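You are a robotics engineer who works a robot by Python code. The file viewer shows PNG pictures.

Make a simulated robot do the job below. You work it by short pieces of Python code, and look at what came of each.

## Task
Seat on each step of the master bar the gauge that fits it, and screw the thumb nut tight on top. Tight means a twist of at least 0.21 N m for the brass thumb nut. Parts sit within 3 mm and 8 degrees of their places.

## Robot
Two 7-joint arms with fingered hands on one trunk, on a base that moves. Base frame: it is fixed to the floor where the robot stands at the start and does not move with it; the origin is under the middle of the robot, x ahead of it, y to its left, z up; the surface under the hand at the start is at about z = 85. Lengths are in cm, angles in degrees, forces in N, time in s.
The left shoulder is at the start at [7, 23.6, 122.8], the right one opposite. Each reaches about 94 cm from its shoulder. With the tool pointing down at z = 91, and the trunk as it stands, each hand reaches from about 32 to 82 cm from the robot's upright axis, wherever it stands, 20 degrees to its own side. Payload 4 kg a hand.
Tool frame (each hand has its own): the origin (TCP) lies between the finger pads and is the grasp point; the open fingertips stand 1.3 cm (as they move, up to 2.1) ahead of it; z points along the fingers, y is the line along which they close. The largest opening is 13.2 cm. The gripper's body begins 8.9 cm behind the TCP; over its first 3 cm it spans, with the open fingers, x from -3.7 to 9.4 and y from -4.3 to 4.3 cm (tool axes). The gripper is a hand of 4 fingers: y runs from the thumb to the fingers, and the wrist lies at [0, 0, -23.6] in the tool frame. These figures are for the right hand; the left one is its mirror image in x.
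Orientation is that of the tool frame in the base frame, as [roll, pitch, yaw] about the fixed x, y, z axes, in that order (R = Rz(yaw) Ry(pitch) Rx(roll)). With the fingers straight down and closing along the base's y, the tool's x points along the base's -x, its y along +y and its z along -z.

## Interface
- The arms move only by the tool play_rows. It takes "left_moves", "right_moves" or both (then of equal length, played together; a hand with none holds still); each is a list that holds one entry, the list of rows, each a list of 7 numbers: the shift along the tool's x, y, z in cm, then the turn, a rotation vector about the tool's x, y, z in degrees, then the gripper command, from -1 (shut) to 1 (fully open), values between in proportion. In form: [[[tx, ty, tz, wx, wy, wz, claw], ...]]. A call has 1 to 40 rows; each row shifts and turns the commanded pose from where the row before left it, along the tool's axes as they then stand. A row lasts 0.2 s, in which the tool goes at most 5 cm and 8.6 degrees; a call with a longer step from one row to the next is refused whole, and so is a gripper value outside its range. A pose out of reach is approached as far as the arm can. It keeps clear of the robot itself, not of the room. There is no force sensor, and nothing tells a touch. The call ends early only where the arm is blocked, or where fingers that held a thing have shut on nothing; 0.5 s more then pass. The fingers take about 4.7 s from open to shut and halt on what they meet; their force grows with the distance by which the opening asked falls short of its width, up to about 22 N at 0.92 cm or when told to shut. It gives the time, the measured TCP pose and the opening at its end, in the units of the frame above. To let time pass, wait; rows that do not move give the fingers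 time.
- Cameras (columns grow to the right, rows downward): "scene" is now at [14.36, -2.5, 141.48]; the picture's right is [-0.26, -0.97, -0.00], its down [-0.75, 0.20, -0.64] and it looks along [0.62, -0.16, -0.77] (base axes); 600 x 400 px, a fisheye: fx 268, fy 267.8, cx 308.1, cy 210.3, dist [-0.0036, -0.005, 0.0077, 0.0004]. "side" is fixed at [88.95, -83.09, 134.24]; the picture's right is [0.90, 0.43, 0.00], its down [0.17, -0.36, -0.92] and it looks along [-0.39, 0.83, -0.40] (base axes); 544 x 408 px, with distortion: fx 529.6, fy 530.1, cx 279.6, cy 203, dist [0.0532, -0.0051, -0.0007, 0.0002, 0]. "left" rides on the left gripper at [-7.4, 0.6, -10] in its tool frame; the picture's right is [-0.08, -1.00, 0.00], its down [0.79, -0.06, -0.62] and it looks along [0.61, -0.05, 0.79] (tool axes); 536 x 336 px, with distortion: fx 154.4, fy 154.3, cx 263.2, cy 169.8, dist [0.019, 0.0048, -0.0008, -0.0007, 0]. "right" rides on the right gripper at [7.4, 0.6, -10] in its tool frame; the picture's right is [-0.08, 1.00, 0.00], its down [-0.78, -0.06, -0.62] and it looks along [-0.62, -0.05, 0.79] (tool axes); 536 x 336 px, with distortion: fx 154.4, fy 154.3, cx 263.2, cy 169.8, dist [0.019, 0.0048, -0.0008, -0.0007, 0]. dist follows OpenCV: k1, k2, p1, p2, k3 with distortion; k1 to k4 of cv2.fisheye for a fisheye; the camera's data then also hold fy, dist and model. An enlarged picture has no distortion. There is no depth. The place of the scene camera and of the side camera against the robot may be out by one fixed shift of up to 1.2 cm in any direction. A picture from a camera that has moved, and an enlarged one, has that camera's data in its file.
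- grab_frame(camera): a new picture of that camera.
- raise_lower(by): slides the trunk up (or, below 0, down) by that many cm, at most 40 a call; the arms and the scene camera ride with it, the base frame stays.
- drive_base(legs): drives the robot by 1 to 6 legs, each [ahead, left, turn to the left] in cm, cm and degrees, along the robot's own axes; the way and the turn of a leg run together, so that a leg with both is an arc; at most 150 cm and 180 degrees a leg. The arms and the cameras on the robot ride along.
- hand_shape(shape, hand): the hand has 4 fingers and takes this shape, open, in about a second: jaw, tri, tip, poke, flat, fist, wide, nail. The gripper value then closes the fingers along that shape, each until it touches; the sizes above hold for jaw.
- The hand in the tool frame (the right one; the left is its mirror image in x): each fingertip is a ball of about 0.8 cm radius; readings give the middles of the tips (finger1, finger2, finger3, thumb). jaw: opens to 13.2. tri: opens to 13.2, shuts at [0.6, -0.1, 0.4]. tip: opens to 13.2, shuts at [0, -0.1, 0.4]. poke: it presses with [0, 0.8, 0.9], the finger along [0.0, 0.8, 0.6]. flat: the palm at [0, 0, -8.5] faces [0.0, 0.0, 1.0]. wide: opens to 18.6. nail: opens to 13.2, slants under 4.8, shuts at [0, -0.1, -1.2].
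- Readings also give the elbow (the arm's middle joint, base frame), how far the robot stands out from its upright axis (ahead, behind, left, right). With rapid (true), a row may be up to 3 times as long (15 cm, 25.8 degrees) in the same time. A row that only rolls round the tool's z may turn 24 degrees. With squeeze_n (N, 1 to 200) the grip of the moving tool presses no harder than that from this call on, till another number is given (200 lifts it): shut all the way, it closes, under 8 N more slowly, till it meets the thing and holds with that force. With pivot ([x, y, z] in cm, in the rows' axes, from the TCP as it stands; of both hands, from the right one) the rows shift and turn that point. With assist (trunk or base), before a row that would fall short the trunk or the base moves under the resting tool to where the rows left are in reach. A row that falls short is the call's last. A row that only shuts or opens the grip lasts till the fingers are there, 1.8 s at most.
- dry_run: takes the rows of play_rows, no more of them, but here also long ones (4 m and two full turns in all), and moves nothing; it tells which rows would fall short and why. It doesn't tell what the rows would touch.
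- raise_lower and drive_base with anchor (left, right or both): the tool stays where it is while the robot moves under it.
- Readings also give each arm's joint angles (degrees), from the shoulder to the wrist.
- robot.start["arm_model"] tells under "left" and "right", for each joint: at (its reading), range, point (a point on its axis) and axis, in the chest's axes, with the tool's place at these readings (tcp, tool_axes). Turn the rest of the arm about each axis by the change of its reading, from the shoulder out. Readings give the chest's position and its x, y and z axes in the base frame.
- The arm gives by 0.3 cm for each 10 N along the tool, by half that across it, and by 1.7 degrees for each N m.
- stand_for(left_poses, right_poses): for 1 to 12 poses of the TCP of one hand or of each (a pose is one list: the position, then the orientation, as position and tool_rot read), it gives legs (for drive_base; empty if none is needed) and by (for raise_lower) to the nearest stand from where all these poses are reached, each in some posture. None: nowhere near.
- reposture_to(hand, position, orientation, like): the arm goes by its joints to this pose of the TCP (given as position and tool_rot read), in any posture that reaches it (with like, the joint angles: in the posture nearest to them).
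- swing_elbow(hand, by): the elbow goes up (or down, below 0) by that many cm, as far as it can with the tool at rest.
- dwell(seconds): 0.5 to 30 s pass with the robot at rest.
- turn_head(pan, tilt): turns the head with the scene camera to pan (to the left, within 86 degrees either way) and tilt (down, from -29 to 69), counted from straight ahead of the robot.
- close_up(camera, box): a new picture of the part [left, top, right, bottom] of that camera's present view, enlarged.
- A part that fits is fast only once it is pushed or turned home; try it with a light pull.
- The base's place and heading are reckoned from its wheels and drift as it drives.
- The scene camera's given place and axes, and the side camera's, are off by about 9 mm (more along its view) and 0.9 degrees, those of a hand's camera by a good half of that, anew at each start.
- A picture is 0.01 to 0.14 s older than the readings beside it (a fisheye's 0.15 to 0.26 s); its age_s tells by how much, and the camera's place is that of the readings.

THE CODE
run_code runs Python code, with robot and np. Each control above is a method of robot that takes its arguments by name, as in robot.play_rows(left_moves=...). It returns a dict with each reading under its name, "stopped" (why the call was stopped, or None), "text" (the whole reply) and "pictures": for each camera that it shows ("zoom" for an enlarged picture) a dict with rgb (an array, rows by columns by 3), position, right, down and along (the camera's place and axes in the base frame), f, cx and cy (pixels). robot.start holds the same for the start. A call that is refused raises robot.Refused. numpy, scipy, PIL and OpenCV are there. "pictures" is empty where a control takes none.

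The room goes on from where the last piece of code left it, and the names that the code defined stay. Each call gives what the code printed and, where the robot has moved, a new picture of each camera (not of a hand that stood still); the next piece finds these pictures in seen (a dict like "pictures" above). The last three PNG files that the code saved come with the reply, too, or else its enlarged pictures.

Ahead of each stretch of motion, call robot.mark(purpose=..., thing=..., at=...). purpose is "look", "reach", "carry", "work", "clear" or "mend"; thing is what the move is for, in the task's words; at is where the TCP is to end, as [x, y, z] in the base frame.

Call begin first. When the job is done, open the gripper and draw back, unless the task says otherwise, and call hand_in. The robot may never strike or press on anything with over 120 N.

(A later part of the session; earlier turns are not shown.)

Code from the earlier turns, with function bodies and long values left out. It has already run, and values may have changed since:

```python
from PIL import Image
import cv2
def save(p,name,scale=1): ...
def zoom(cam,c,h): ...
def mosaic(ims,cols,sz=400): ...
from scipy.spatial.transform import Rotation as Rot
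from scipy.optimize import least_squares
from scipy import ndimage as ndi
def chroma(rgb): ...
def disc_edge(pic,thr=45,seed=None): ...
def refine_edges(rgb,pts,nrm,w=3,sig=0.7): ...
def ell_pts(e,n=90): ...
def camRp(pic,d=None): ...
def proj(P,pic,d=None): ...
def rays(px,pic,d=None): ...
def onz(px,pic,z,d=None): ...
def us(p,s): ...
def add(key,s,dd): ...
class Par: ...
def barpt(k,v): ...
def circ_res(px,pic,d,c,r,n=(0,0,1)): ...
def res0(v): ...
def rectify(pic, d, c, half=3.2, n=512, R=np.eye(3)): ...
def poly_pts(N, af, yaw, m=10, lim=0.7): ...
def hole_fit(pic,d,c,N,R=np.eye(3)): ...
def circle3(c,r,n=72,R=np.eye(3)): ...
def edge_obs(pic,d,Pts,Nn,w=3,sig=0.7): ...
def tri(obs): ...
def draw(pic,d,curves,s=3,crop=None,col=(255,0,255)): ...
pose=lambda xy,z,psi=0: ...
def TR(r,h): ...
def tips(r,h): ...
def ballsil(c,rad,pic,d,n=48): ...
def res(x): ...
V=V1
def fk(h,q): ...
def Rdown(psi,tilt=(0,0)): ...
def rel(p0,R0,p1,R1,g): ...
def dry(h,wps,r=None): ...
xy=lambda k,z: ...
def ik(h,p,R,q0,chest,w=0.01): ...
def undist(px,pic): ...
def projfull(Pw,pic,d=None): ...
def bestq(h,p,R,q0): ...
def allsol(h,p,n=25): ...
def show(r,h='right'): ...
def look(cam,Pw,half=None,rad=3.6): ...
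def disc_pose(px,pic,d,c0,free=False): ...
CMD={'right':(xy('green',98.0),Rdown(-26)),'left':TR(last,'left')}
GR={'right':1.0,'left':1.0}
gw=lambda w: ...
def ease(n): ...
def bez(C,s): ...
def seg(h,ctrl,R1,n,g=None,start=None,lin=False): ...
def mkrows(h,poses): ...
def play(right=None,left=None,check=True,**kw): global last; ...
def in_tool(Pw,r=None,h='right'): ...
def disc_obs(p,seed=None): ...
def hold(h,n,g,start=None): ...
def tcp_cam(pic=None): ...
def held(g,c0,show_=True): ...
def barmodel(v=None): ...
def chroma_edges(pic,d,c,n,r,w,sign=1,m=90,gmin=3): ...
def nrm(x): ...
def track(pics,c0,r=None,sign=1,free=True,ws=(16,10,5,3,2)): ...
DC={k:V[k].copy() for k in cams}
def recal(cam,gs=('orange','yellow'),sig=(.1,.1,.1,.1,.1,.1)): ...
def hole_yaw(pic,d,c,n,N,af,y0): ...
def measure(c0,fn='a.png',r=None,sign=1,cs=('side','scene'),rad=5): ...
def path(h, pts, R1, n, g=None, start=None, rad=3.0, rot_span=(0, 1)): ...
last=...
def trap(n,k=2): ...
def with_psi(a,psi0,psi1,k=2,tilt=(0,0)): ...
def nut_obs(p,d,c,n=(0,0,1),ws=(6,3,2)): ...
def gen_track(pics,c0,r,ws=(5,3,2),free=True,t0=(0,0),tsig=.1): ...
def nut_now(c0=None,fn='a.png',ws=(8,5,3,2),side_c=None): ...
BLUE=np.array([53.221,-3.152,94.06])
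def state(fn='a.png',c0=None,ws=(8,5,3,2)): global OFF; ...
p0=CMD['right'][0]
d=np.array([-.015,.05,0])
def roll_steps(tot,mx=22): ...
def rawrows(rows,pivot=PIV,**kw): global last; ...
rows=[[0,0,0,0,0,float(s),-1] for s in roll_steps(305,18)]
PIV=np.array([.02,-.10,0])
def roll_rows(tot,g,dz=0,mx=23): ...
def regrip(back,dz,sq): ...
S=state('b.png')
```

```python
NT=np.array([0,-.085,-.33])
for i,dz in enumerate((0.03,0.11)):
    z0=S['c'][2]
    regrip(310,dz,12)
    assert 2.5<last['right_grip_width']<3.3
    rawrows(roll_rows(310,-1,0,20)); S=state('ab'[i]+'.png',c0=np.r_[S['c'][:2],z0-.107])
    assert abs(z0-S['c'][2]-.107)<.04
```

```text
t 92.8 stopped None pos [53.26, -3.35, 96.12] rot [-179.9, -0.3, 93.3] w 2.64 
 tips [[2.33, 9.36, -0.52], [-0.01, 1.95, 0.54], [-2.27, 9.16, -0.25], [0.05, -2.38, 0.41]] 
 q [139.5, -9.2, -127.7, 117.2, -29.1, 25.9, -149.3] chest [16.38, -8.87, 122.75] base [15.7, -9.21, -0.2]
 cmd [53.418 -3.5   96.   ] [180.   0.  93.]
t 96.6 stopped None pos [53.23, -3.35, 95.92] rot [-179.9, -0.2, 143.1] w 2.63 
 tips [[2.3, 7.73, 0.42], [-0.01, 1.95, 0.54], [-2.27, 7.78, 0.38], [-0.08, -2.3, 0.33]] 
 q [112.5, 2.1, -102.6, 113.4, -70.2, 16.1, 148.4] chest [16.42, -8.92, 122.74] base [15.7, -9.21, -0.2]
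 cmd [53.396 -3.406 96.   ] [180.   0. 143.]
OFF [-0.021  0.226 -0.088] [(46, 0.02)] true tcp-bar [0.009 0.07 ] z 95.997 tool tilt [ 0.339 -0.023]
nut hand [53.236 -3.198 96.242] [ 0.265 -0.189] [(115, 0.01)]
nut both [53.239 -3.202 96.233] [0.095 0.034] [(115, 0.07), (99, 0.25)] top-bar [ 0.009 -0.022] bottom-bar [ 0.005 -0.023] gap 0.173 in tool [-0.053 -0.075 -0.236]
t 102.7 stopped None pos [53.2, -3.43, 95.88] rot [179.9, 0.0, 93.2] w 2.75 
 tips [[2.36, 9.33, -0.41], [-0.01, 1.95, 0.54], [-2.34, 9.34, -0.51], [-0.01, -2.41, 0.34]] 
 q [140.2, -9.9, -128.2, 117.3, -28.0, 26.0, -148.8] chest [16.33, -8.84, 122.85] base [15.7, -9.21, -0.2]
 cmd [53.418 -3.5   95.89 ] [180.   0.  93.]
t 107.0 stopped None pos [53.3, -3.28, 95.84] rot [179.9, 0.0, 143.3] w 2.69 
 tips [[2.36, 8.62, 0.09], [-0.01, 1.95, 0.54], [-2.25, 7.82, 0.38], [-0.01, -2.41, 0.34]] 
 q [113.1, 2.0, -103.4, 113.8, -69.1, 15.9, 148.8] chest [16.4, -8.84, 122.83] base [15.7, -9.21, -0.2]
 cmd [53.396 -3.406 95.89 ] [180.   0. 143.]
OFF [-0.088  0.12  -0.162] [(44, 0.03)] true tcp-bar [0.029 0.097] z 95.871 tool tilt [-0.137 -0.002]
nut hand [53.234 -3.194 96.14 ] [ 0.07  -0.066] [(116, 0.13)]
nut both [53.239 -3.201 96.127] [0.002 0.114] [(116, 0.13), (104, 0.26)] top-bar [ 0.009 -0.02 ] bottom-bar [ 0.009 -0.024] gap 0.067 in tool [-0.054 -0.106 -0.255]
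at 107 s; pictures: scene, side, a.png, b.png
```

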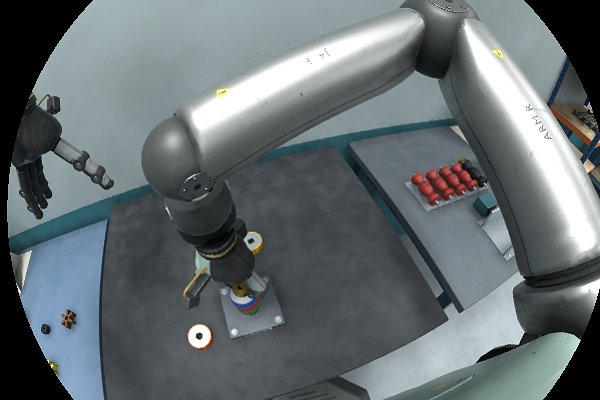

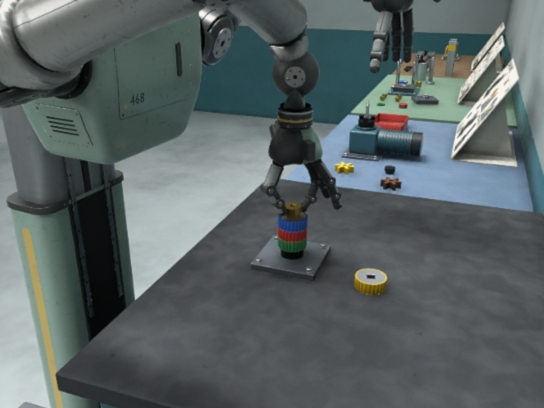

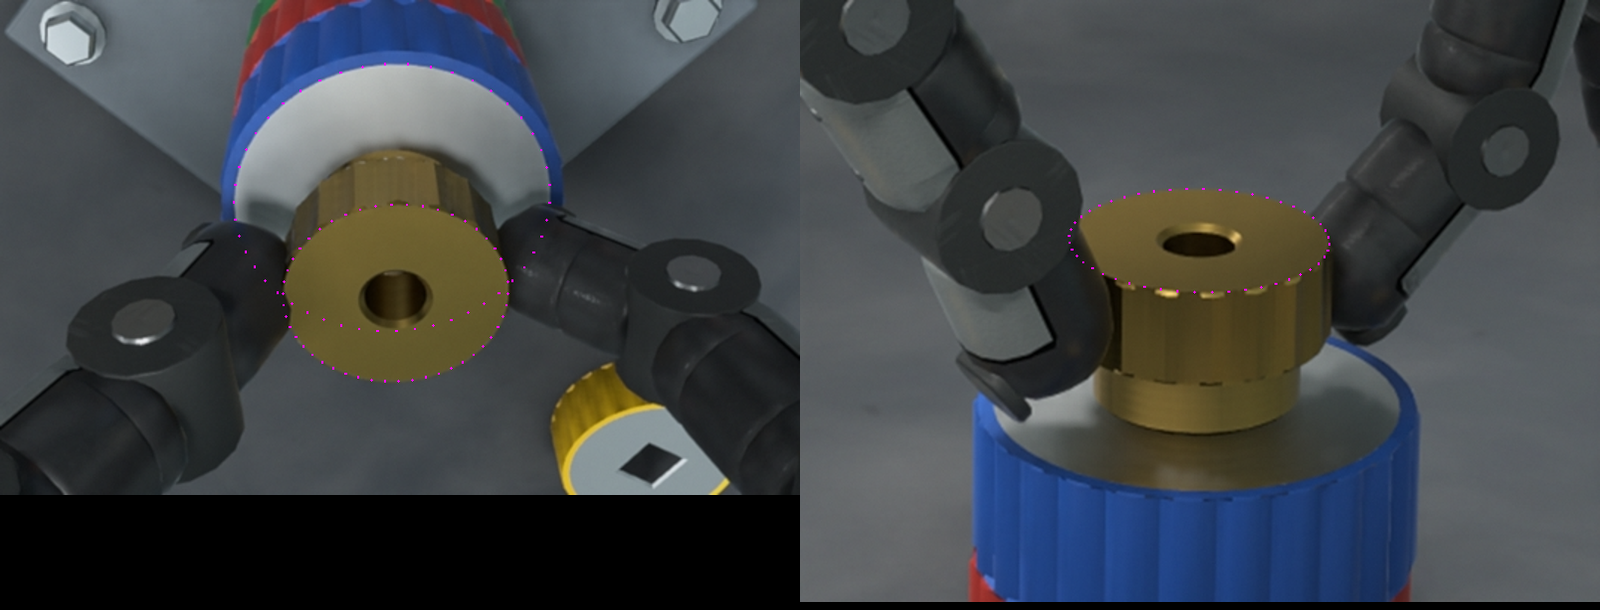

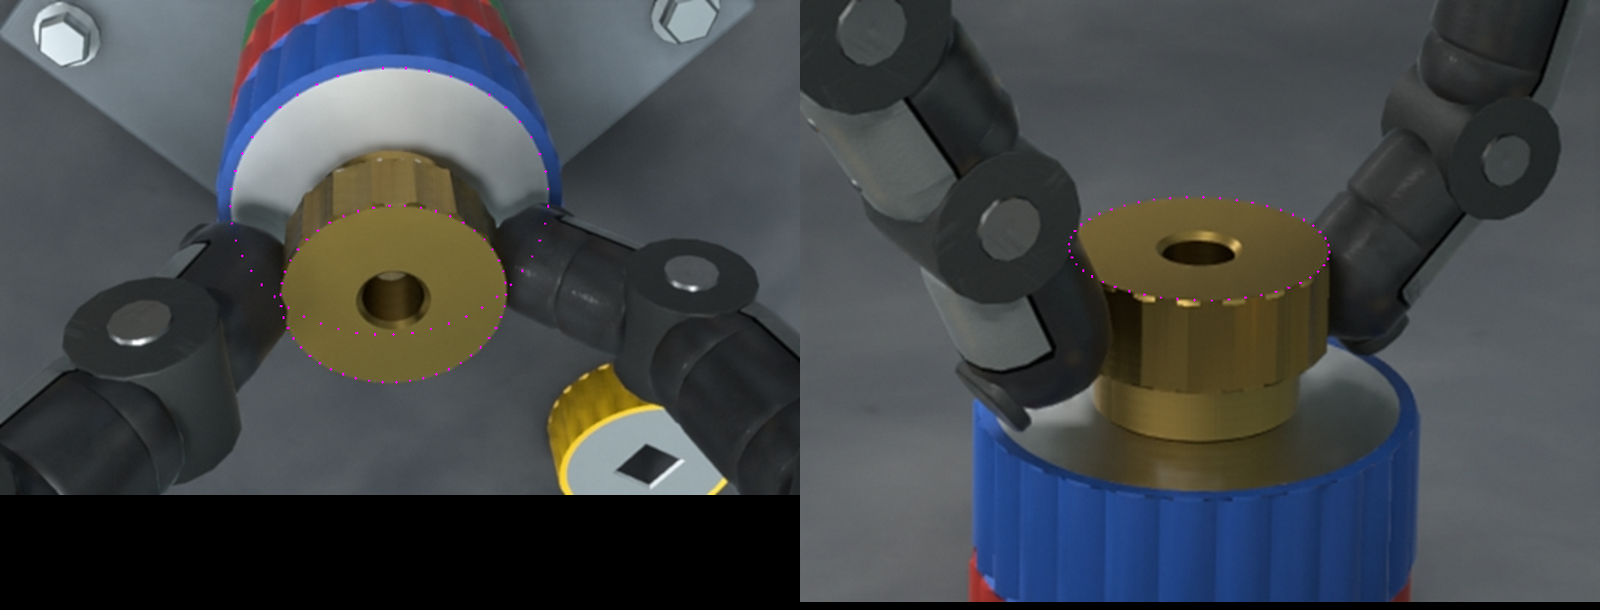

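```python
def unwrap(pic,d,c,az0,span=70,r=1.59,res=6):
    az=np.radians(az0+np.arange(-span*res,span*res+1)/res); zs=np.linspace(.15,-1.35,120)
    A,Zz=np.meshgrid(az,zs); Q=np.c_[c[0]+r*np.cos(A).ravel(),c[1]+r*np.sin(A).ravel(),c[2]+Zz.ravel()]
    uv=proj(Q,pic,d).astype(np.float32).reshape(*A.shape,2)
    im=cv2.remap(pic['rgb'],uv[...,0],uv[...,1],cv2.INTER_CUBIC); im=np.clip(im.astype(float)*1.8,0,255).astype(np.uint8)
    im[:6,::10*res]=(255,0,255); return im
HIST=[]
def log():
    az=np.degrees(np.arctan2(S['tR'][1,0],S['tR'][0,0]))
    HIST.append((az,unwrap(S['p'],V['right'],S['c'],az),unwrap(S['p2'],DC['side'],S['c'],-66),S))
    Image.fromarray(np.vstack([np.hstack(h[1:3]) for h in HIST[-8:]])).save('u.png'); print([round(h[0],1) for h in HIST])
z0=S['c'][2]
regrip(310,.08,200); S=state('a.png',c0=S['c']); log()
assert 2.3<last['right_grip_width']<3.3
rawrows(roll_rows(195,-1,0.05,18)); S=state('b.png',c0=np.r_[S['c'][:2],z0-.067]); log()
```

```text
t 113.1 stopped None pos [53.2, -3.3, 95.76] rot [-180.0, 0.1, 93.4] w 2.75 
 tips [[2.27, 9.39, -0.51], [-0.01, 1.95, 0.54], [-2.32, 9.42, -0.42], [-0.01, -2.27, 0.35]] 
 q [138.9, -9.3, -127.5, 117.0, -29.8, 25.9, -149.6] chest [16.39, -8.85, 122.9] base [15.7, -9.21, -0.2]
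 cmd [53.418 -3.5   95.81 ] [180.   0.  93.]
OFF [ 0.179  0.193 -0.07 ] [(45, 0.02)] true tcp-bar [0.11  0.049] z 95.855 tool tilt [ 0.167 -0.044]
nut hand [53.232 -3.185 96.15 ] [ 0.058 -0.028] [(112, 0.01)]
nut both [53.233 -3.203 96.126] [0.011 0.178] [(112, 0.02), (107, 0.23)] top-bar [ 0.003 -0.022] bottom-bar [ 0.003 -0.029] gap 0.066 in tool [-0.065 -0.112 -0.271]
[np.float64(93.3)]
t 115.9 stopped None pos [53.08, -3.3, 95.77] rot [179.6, 0.1, -101.5] w 2.74 
 tips [[2.31, 7.94, 0.3], [-0.01, 1.95, 0.54], [-2.3, 7.96, 0.27], [-0.01, -2.27, 0.35]] 
 q [119.3, 0.4, -109.2, 114.9, -60.5, 19.0, 35.9] chest [16.49, -8.77, 122.8] base [15.7, -9.21, -0.2]
 cmd [53.205 -3.424 95.76 ] [-180.    0. -102.]
OFF [0.081 0.027 0.056] [(43, 0.01)] true tcp-bar [-0.095 -0.085] z 95.844 tool tilt [ 0.225 -0.047]
nut hand [53.232 -3.199 96.078] [-0.023  0.342] [(107, 0.03)]
nut both [53.233 -3.183 96.053] [0.046 0.135] [(105, 0.23), (90, 0.24)] top-bar [ 0.003 -0.002] bottom-bar [ 0.001 -0.007] gap -0.007 in tool [-0.101 -0.079 -0.209]
[np.float64(93.3), np.float64(-101.6)]
at 116 s; pictures: scene, right, side, a.png, b.png, u.png
```

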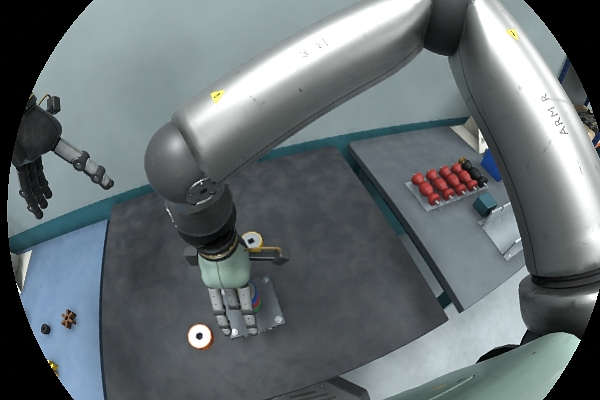

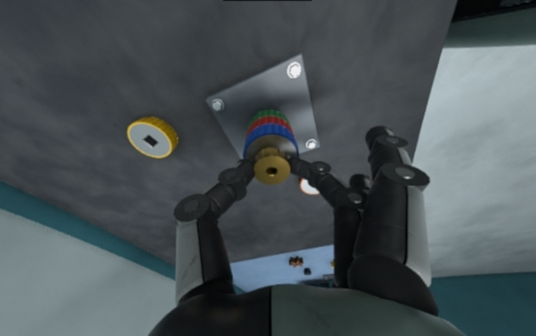

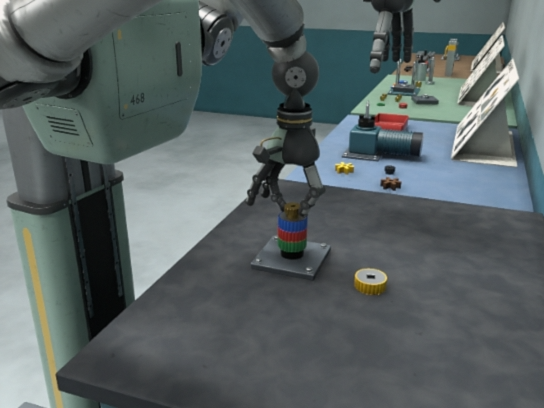

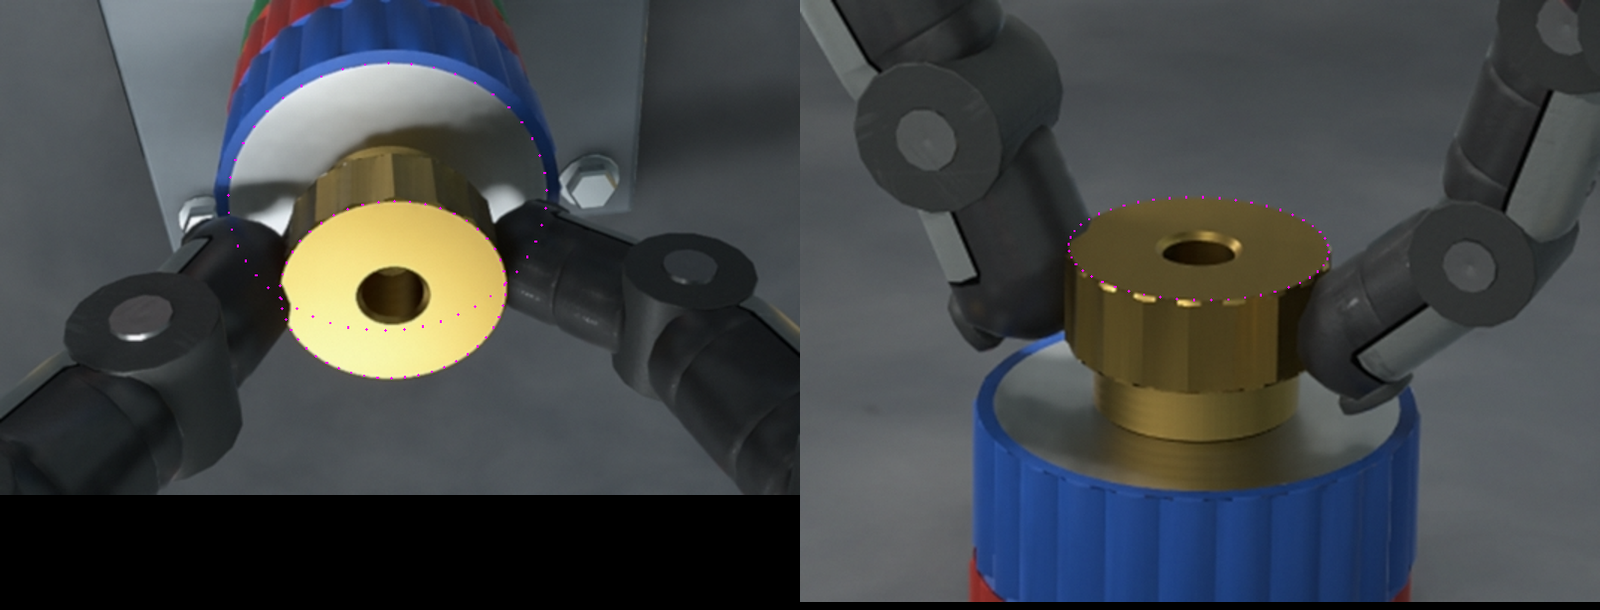

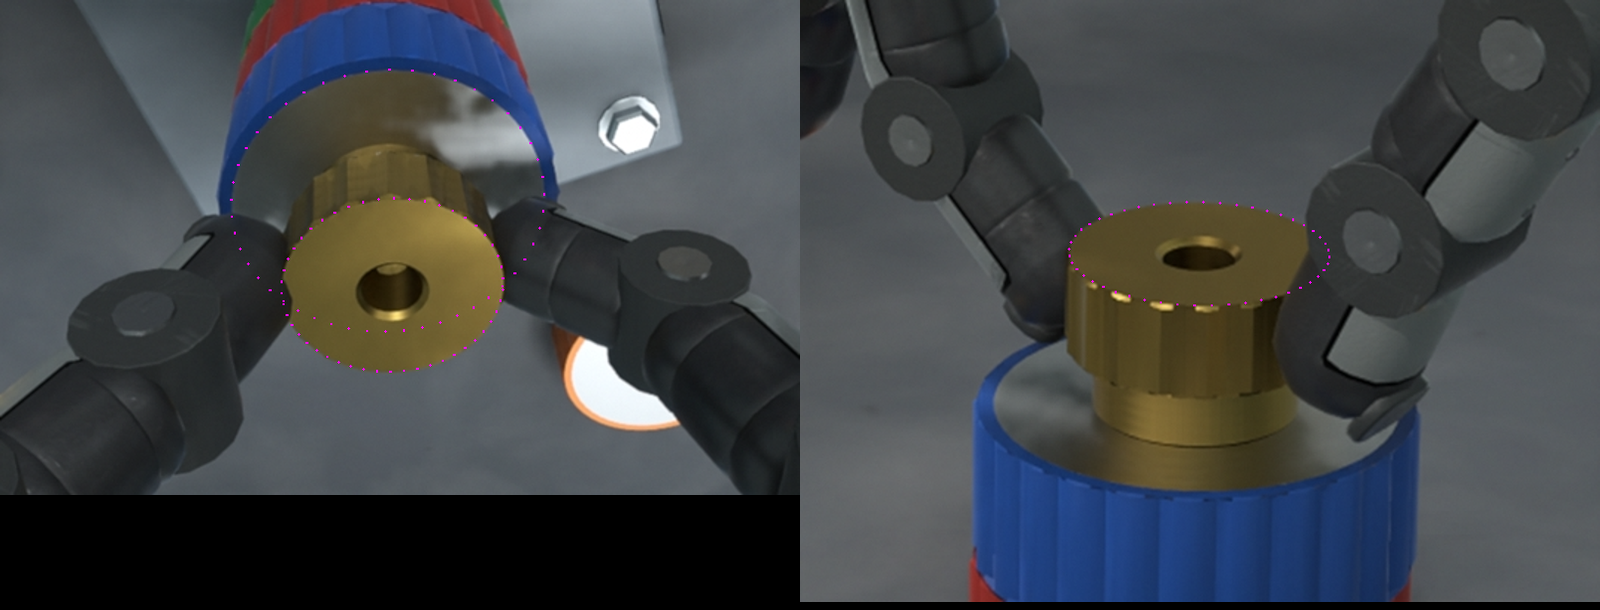

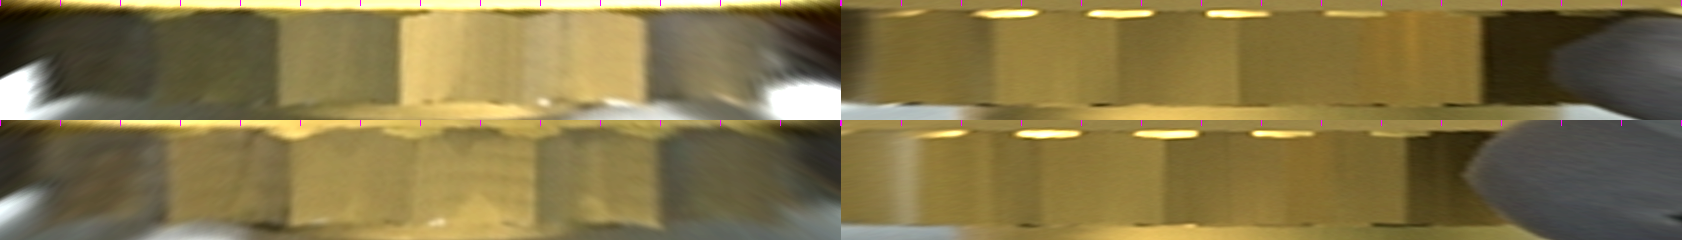

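```python
def phase(h):
    u=h[2][30:90].astype(float).mean((0,2)); g=np.abs(np.gradient(ndi.gaussian_filter1d(u,2))); x=np.arange(len(g))/6
    m=(x>25)&(x<100); a=np.angle(np.sum(g[m]**2*np.exp(2j*np.pi*x[m]/20)))*20/2/np.pi
    u=h[2][10:17].astype(float).mean((0,2)); m=(x>20)&(x<80); b=np.angle(np.sum((u[m]-u[m].mean())*np.exp(2j*np.pi*x[m]/20)))*20/2/np.pi
    return round(a%20,1),round(b%20,1)
rawrows([[0,0,0,0,0,6,-1]]*3); S=state('b.png',c0=S['c']); log(); print([phase(h) for h in HIST])
```

```text
t 116.9 stopped None pos [53.09, -3.27, 95.76] rot [180.0, 0.2, -119.6] w 2.74 
 tips [[2.31, 7.94, 0.3], [-0.01, 1.95, 0.54], [-2.3, 7.96, 0.27], [-0.01, -2.27, 0.35]] 
 q [117.3, 1.1, -107.3, 114.8, -63.3, 17.7, 53.4] chest [16.49, -8.76, 122.8] base [15.7, -9.21, -0.2]
 cmd [53.226 -3.395 95.76 ] [-180.    0. -120.]
OFF [-0.101  0.038 -0.018] [(43, 0.0)] true tcp-bar [-0.113 -0.039] z 95.826 tool tilt [ 0.018 -0.235]
nut hand [53.235 -3.188 96.05 ] [0.229 0.185] [(107, 0.03)]
nut both [53.233 -3.189 96.047] [0.006 0.021] [(107, 0.2), (79, 0.21)] top-bar [ 0.002 -0.009] bottom-bar [ 0.002 -0.009] gap -0.013 in tool [-0.084 -0.085 -0.221]
[np.float64(93.3), np.float64(-101.6), np.float64(-119.6)]
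[(np.float64(6.1), np.float64(6.7)), (np.float64(14.0), np.float64(14.0)), (np.float64(15.8), np.float64(15.7))]
at 117 s; pictures: scene, right, side, b.png, u.png
```

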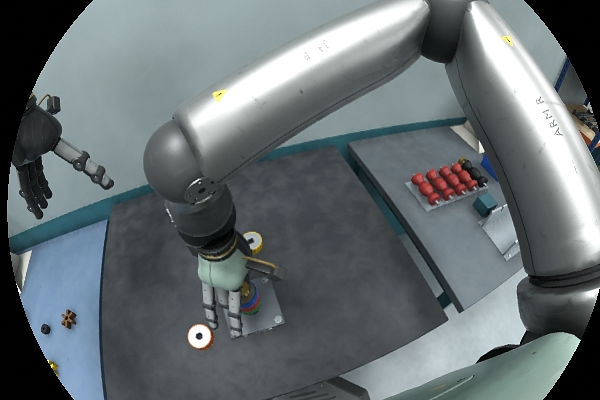

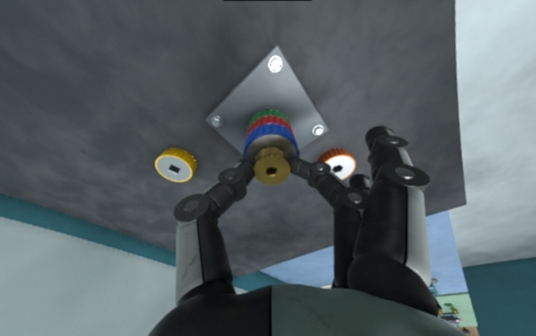

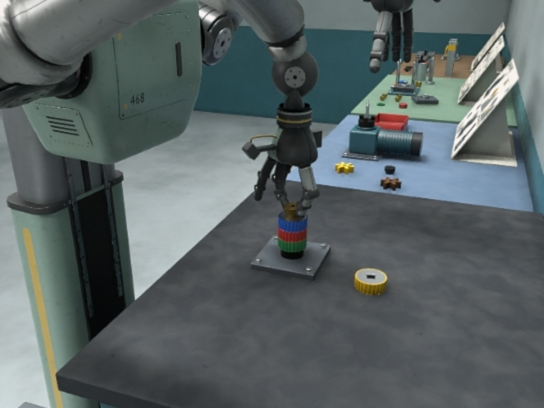

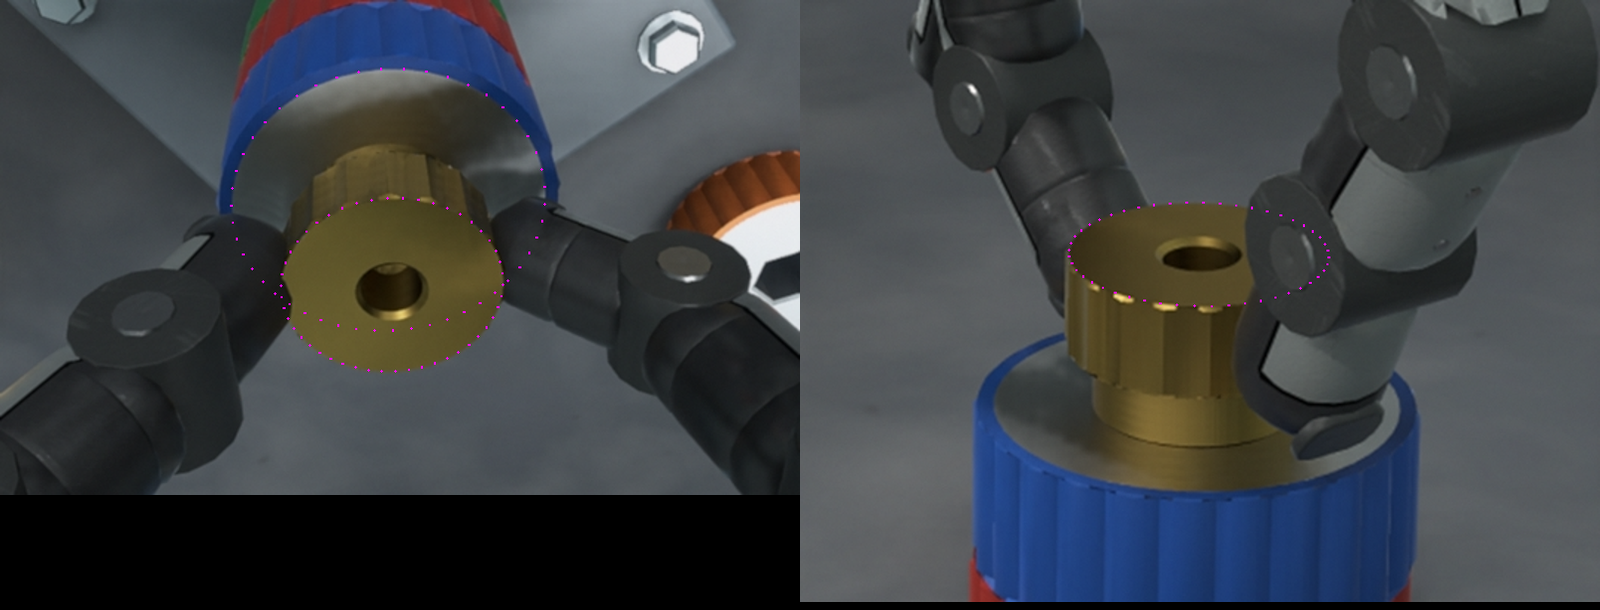

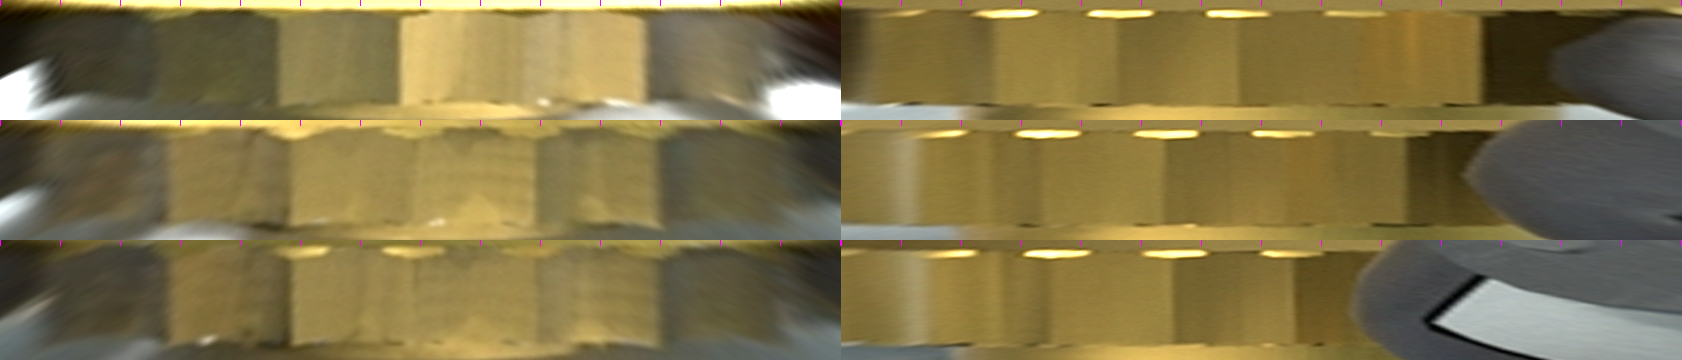

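```python
rawrows([[0,0,0,0,0,5,-1]]*3); S=state('b.png',c0=S['c']); log(); print([phase(h) for h in HIST])
```

```text
t 118.0 stopped None pos [53.11, -3.26, 95.76] rot [179.8, 0.0, -134.9] w 2.74 
 tips [[2.31, 7.94, 0.3], [-0.01, 1.95, 0.54], [-2.3, 7.96, 0.27], [-0.01, -2.27, 0.35]] 
 q [116.4, 1.1, -106.4, 114.3, -64.7, 17.6, 68.1] chest [16.46, -8.79, 122.75] base [15.7, -9.21, -0.2]
 cmd [53.25  -3.377 95.76 ] [-180.    0. -135.]
OFF [-0.032  0.05   0.022] [(43, 0.01)] true tcp-bar [-0.119 -0.004] z 95.826 tool tilt [ 0.165 -0.   ]
nut hand [53.234 -3.185 96.047] [0.274 0.196] [(103, 0.03)]
nut both [53.235 -3.183 96.039] [0.011 0.028] [(103, 0.03), (62, 0.23)] top-bar [ 0.005 -0.002] bottom-bar [ 0.005 -0.003] gap -0.021 in tool [-0.089 -0.086 -0.214]
[np.float64(93.3), np.float64(-101.6), np.float64(-119.6), np.float64(-134.8)]
[(np.float64(6.1), np.float64(6.7)), (np.float64(14.0), np.float64(14.0)), (np.float64(15.8), np.float64(15.7)), (np.float64(15.3), np.float64(0.8))]
at 118 s; pictures: scene, right, side, b.png, u.png
```

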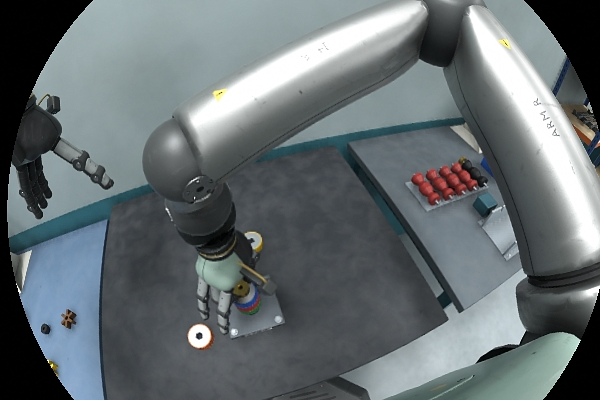

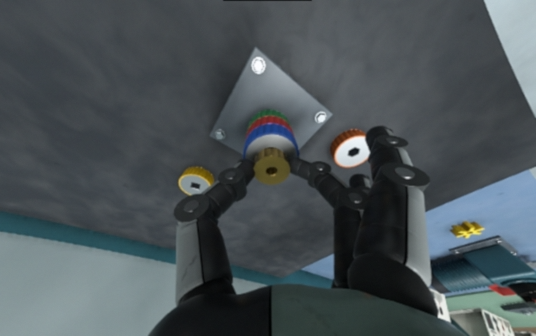

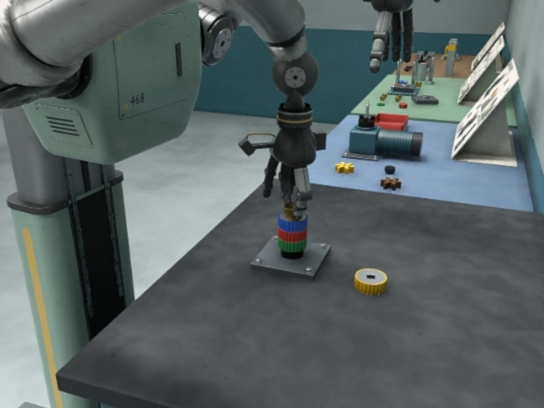

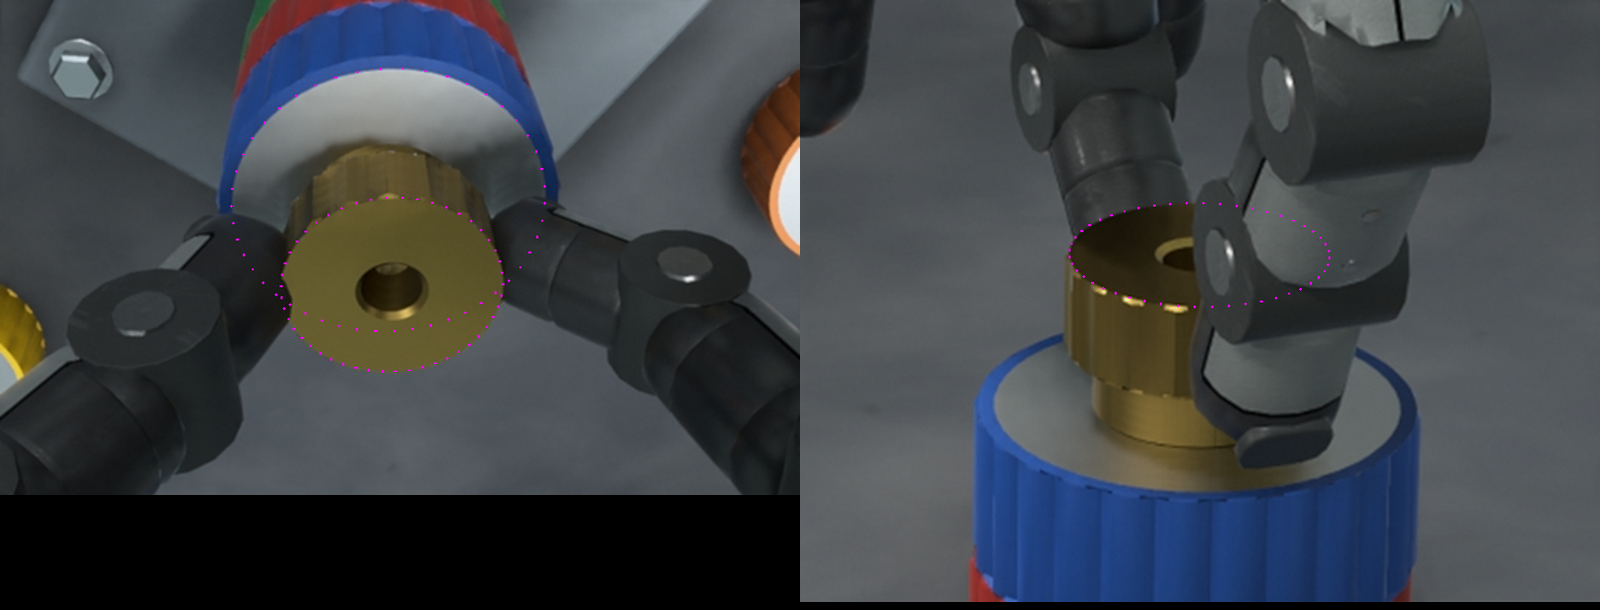

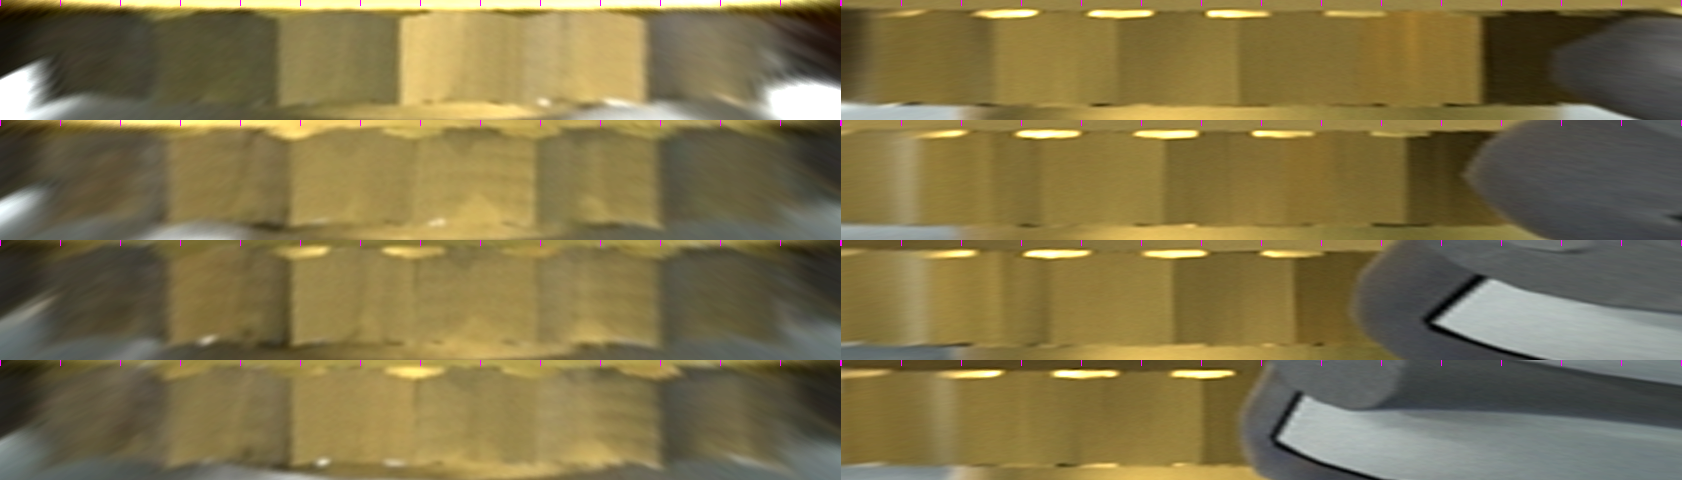

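```python
rawrows([[0,0,0,0,0,6,-1]]*5); S=state('b.png',c0=S['c']); log(); print([phase(h) for h in HIST])
```

```text
t 119.3 stopped None pos [53.19, -3.31, 95.72] rot [179.7, -0.1, -164.6] w 2.73 
 tips [[2.31, 7.94, 0.3], [-0.01, 1.95, 0.54], [-2.3, 7.96, 0.27], [-0.01, -2.27, 0.35]] 
 q [113.8, 1.9, -104.2, 114.0, -67.8, 16.3, 96.9] chest [16.46, -8.77, 122.8] base [15.7, -9.21, -0.2]
 cmd [53.307 -3.362 95.76 ] [-180.    0. -165.]
OFF [-0.093  0.076 -0.135] [(44, 0.01)] true tcp-bar [-0.106  0.051] z 95.83 tool tilt [ 0.084 -0.228]
nut hand [53.216 -3.195 96.076] [0.17 0.22] [(107, 0.03)]
nut both [53.237 -3.189 96.043] [-0.028 -0.041] [(105, 0.18), (58, 0.69)] top-bar [ 0.007 -0.009] bottom-bar [ 0.008 -0.007] gap -0.017 in tool [-0.093 -0.087 -0.214]
[np.float64(93.3), np.float64(-101.6), np.float64(-119.6), np.float64(-134.8), np.float64(-164.5)]
[(np.float64(6.1), np.float64(6.7)), (np.float64(14.0), np.float64(14.0)), (np.float64(15.8), np.float64(15.7)), (np.float64(15.3), np.float64(0.8)), (np.float64(10.9), np.float64(6.5))]
at 119 s; pictures: scene, right, side, b.png, u.png
```

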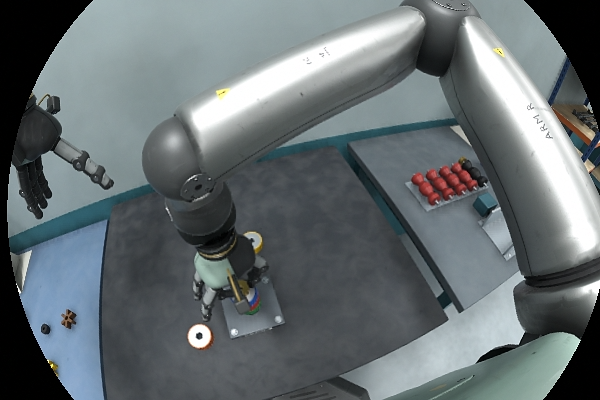

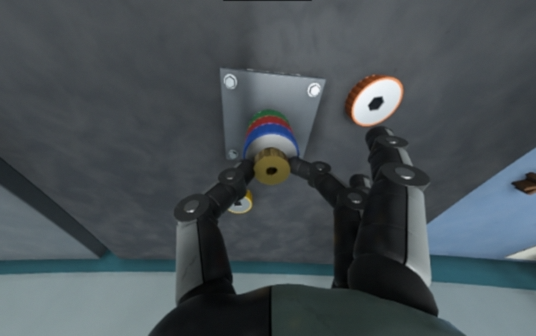

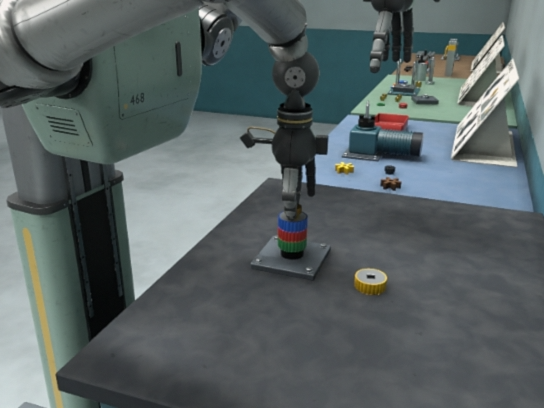

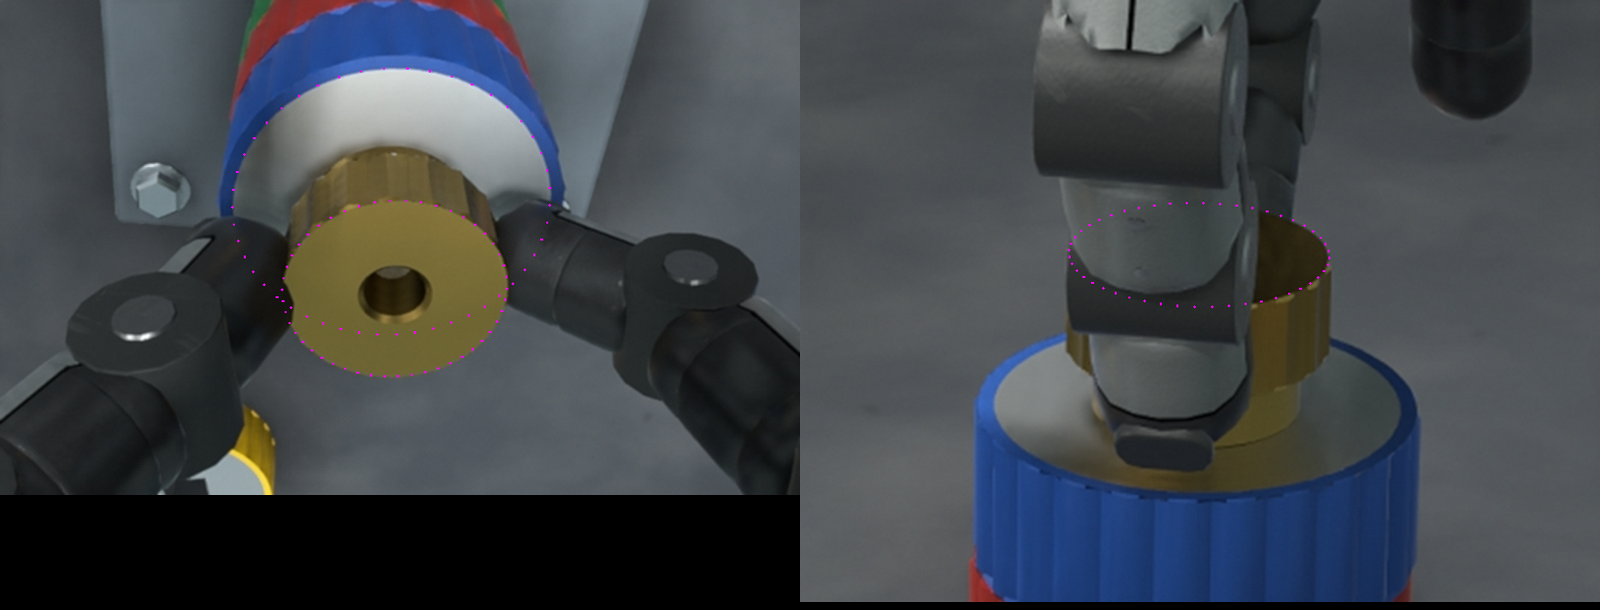

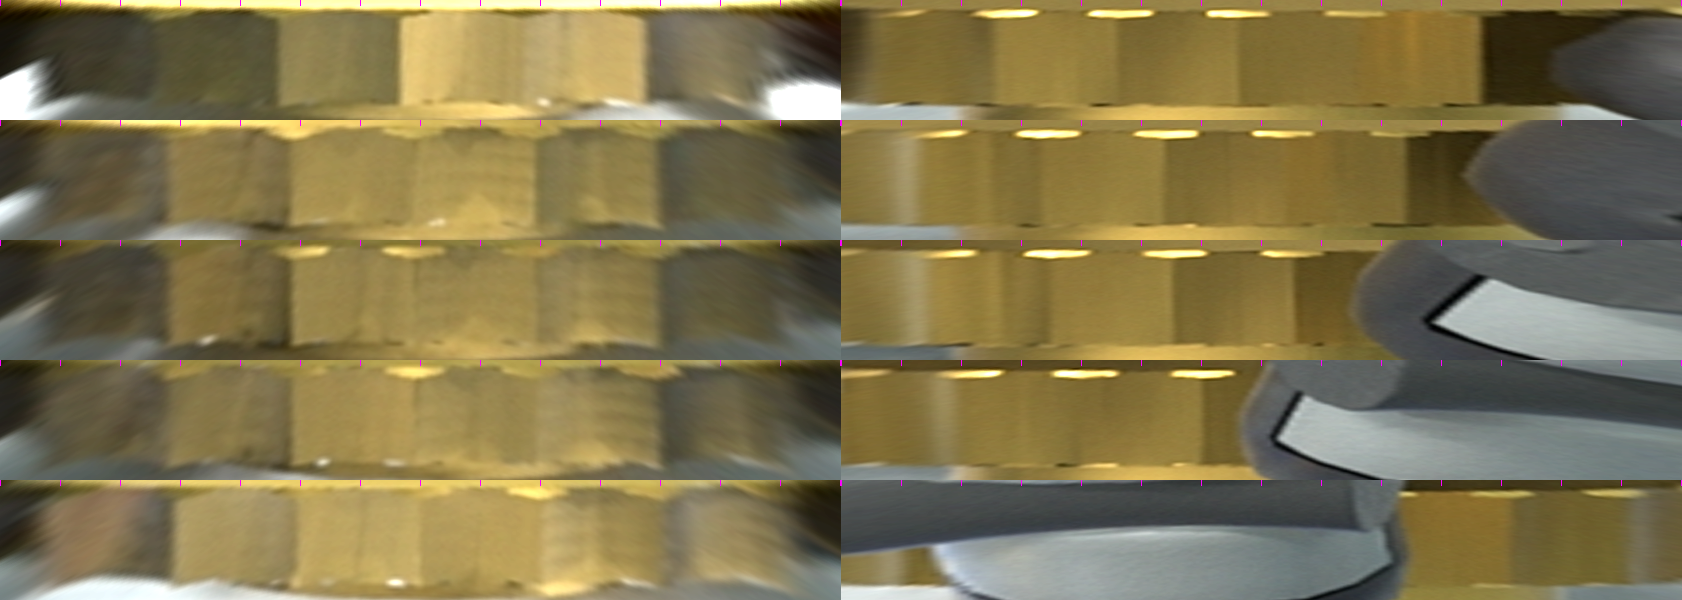

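```python
def lag(h):
    u=h[1][25:90].astype(float).mean((0,2)); g=np.abs(np.gradient(ndi.gaussian_filter1d(u,2))); x=np.arange(len(g))/6
    m=(x>20)&(x<120); return round(float(np.angle(np.sum(g[m]**3*np.exp(2j*np.pi*x[m]/20)))*20/2/np.pi%20),1)
rawrows([[0,0,0,0,0,5,-1]]*5); S=state('b.png',c0=S['c']); log(); print([lag(h) for h in HIST])
Image.fromarray(np.vstack([unwrap(h[3]['p2'],DC['side'],BLUE,-66,r=2.68) for h in HIST])).save('a.png')
for h in HIST:
    p2=h[3]['p2']; q=chroma_edges(p2,DC['side'],BLUE,np.array([0,0,1.]),V['r'],3)
    s=least_squares(lambda x:circ_res(q,p2,DC['side'],BLUE+[x[0]*.9,x[0]*.43,x[1]],V['r']),[0,0],loss='soft_l1',f_scale=.4); print(s.x)
```

```text
t 120.6 stopped None pos [53.27, -3.27, 95.84] rot [179.9, -0.2, 170.5] w 2.73 
 tips [[2.31, 7.94, 0.3], [-0.01, 1.95, 0.54], [-2.3, 7.96, 0.27], [-0.01, -2.27, 0.35]] 
 q [111.3, 2.3, -101.8, 113.4, -71.4, 15.2, 120.7] chest [16.5, -8.8, 122.8] base [15.7, -9.21, -0.2]
 cmd [53.355 -3.373 95.76 ] [180.   0. 170.]
OFF [-0.156  0.23  -0.011] [(44, 0.0)] true tcp-bar [-0.032  0.085] z 95.821 tool tilt [ 0.284 -0.058]
nut hand [53.225 -3.191 96.061] [0.25  0.173] [(107, 0.04)]
nut both [53.245 -3.194 96.031] [-0.04   0.246] [(108, 0.24), (69, 0.29)] top-bar [ 0.015 -0.013] bottom-bar [ 0.016 -0.022] gap -0.029 in tool [-0.061 -0.089 -0.21 ]
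[np.float64(93.3), np.float64(-101.6), np.float64(-119.6), np.float64(-134.8), np.float64(-164.5), np.float64(170.6)]
[6.8, 9.0, 8.6, 8.9, 9.1, 11.9]
[-0.003 -0.013]
[-0.001 -0.012]
[-0.002 -0.018]
[ 0.001 -0.024]
[ 0.003 -0.031]
[ 0.003 -0.035]
at 121 s; pictures: scene, right, side, b.png, u.png, a.png
```

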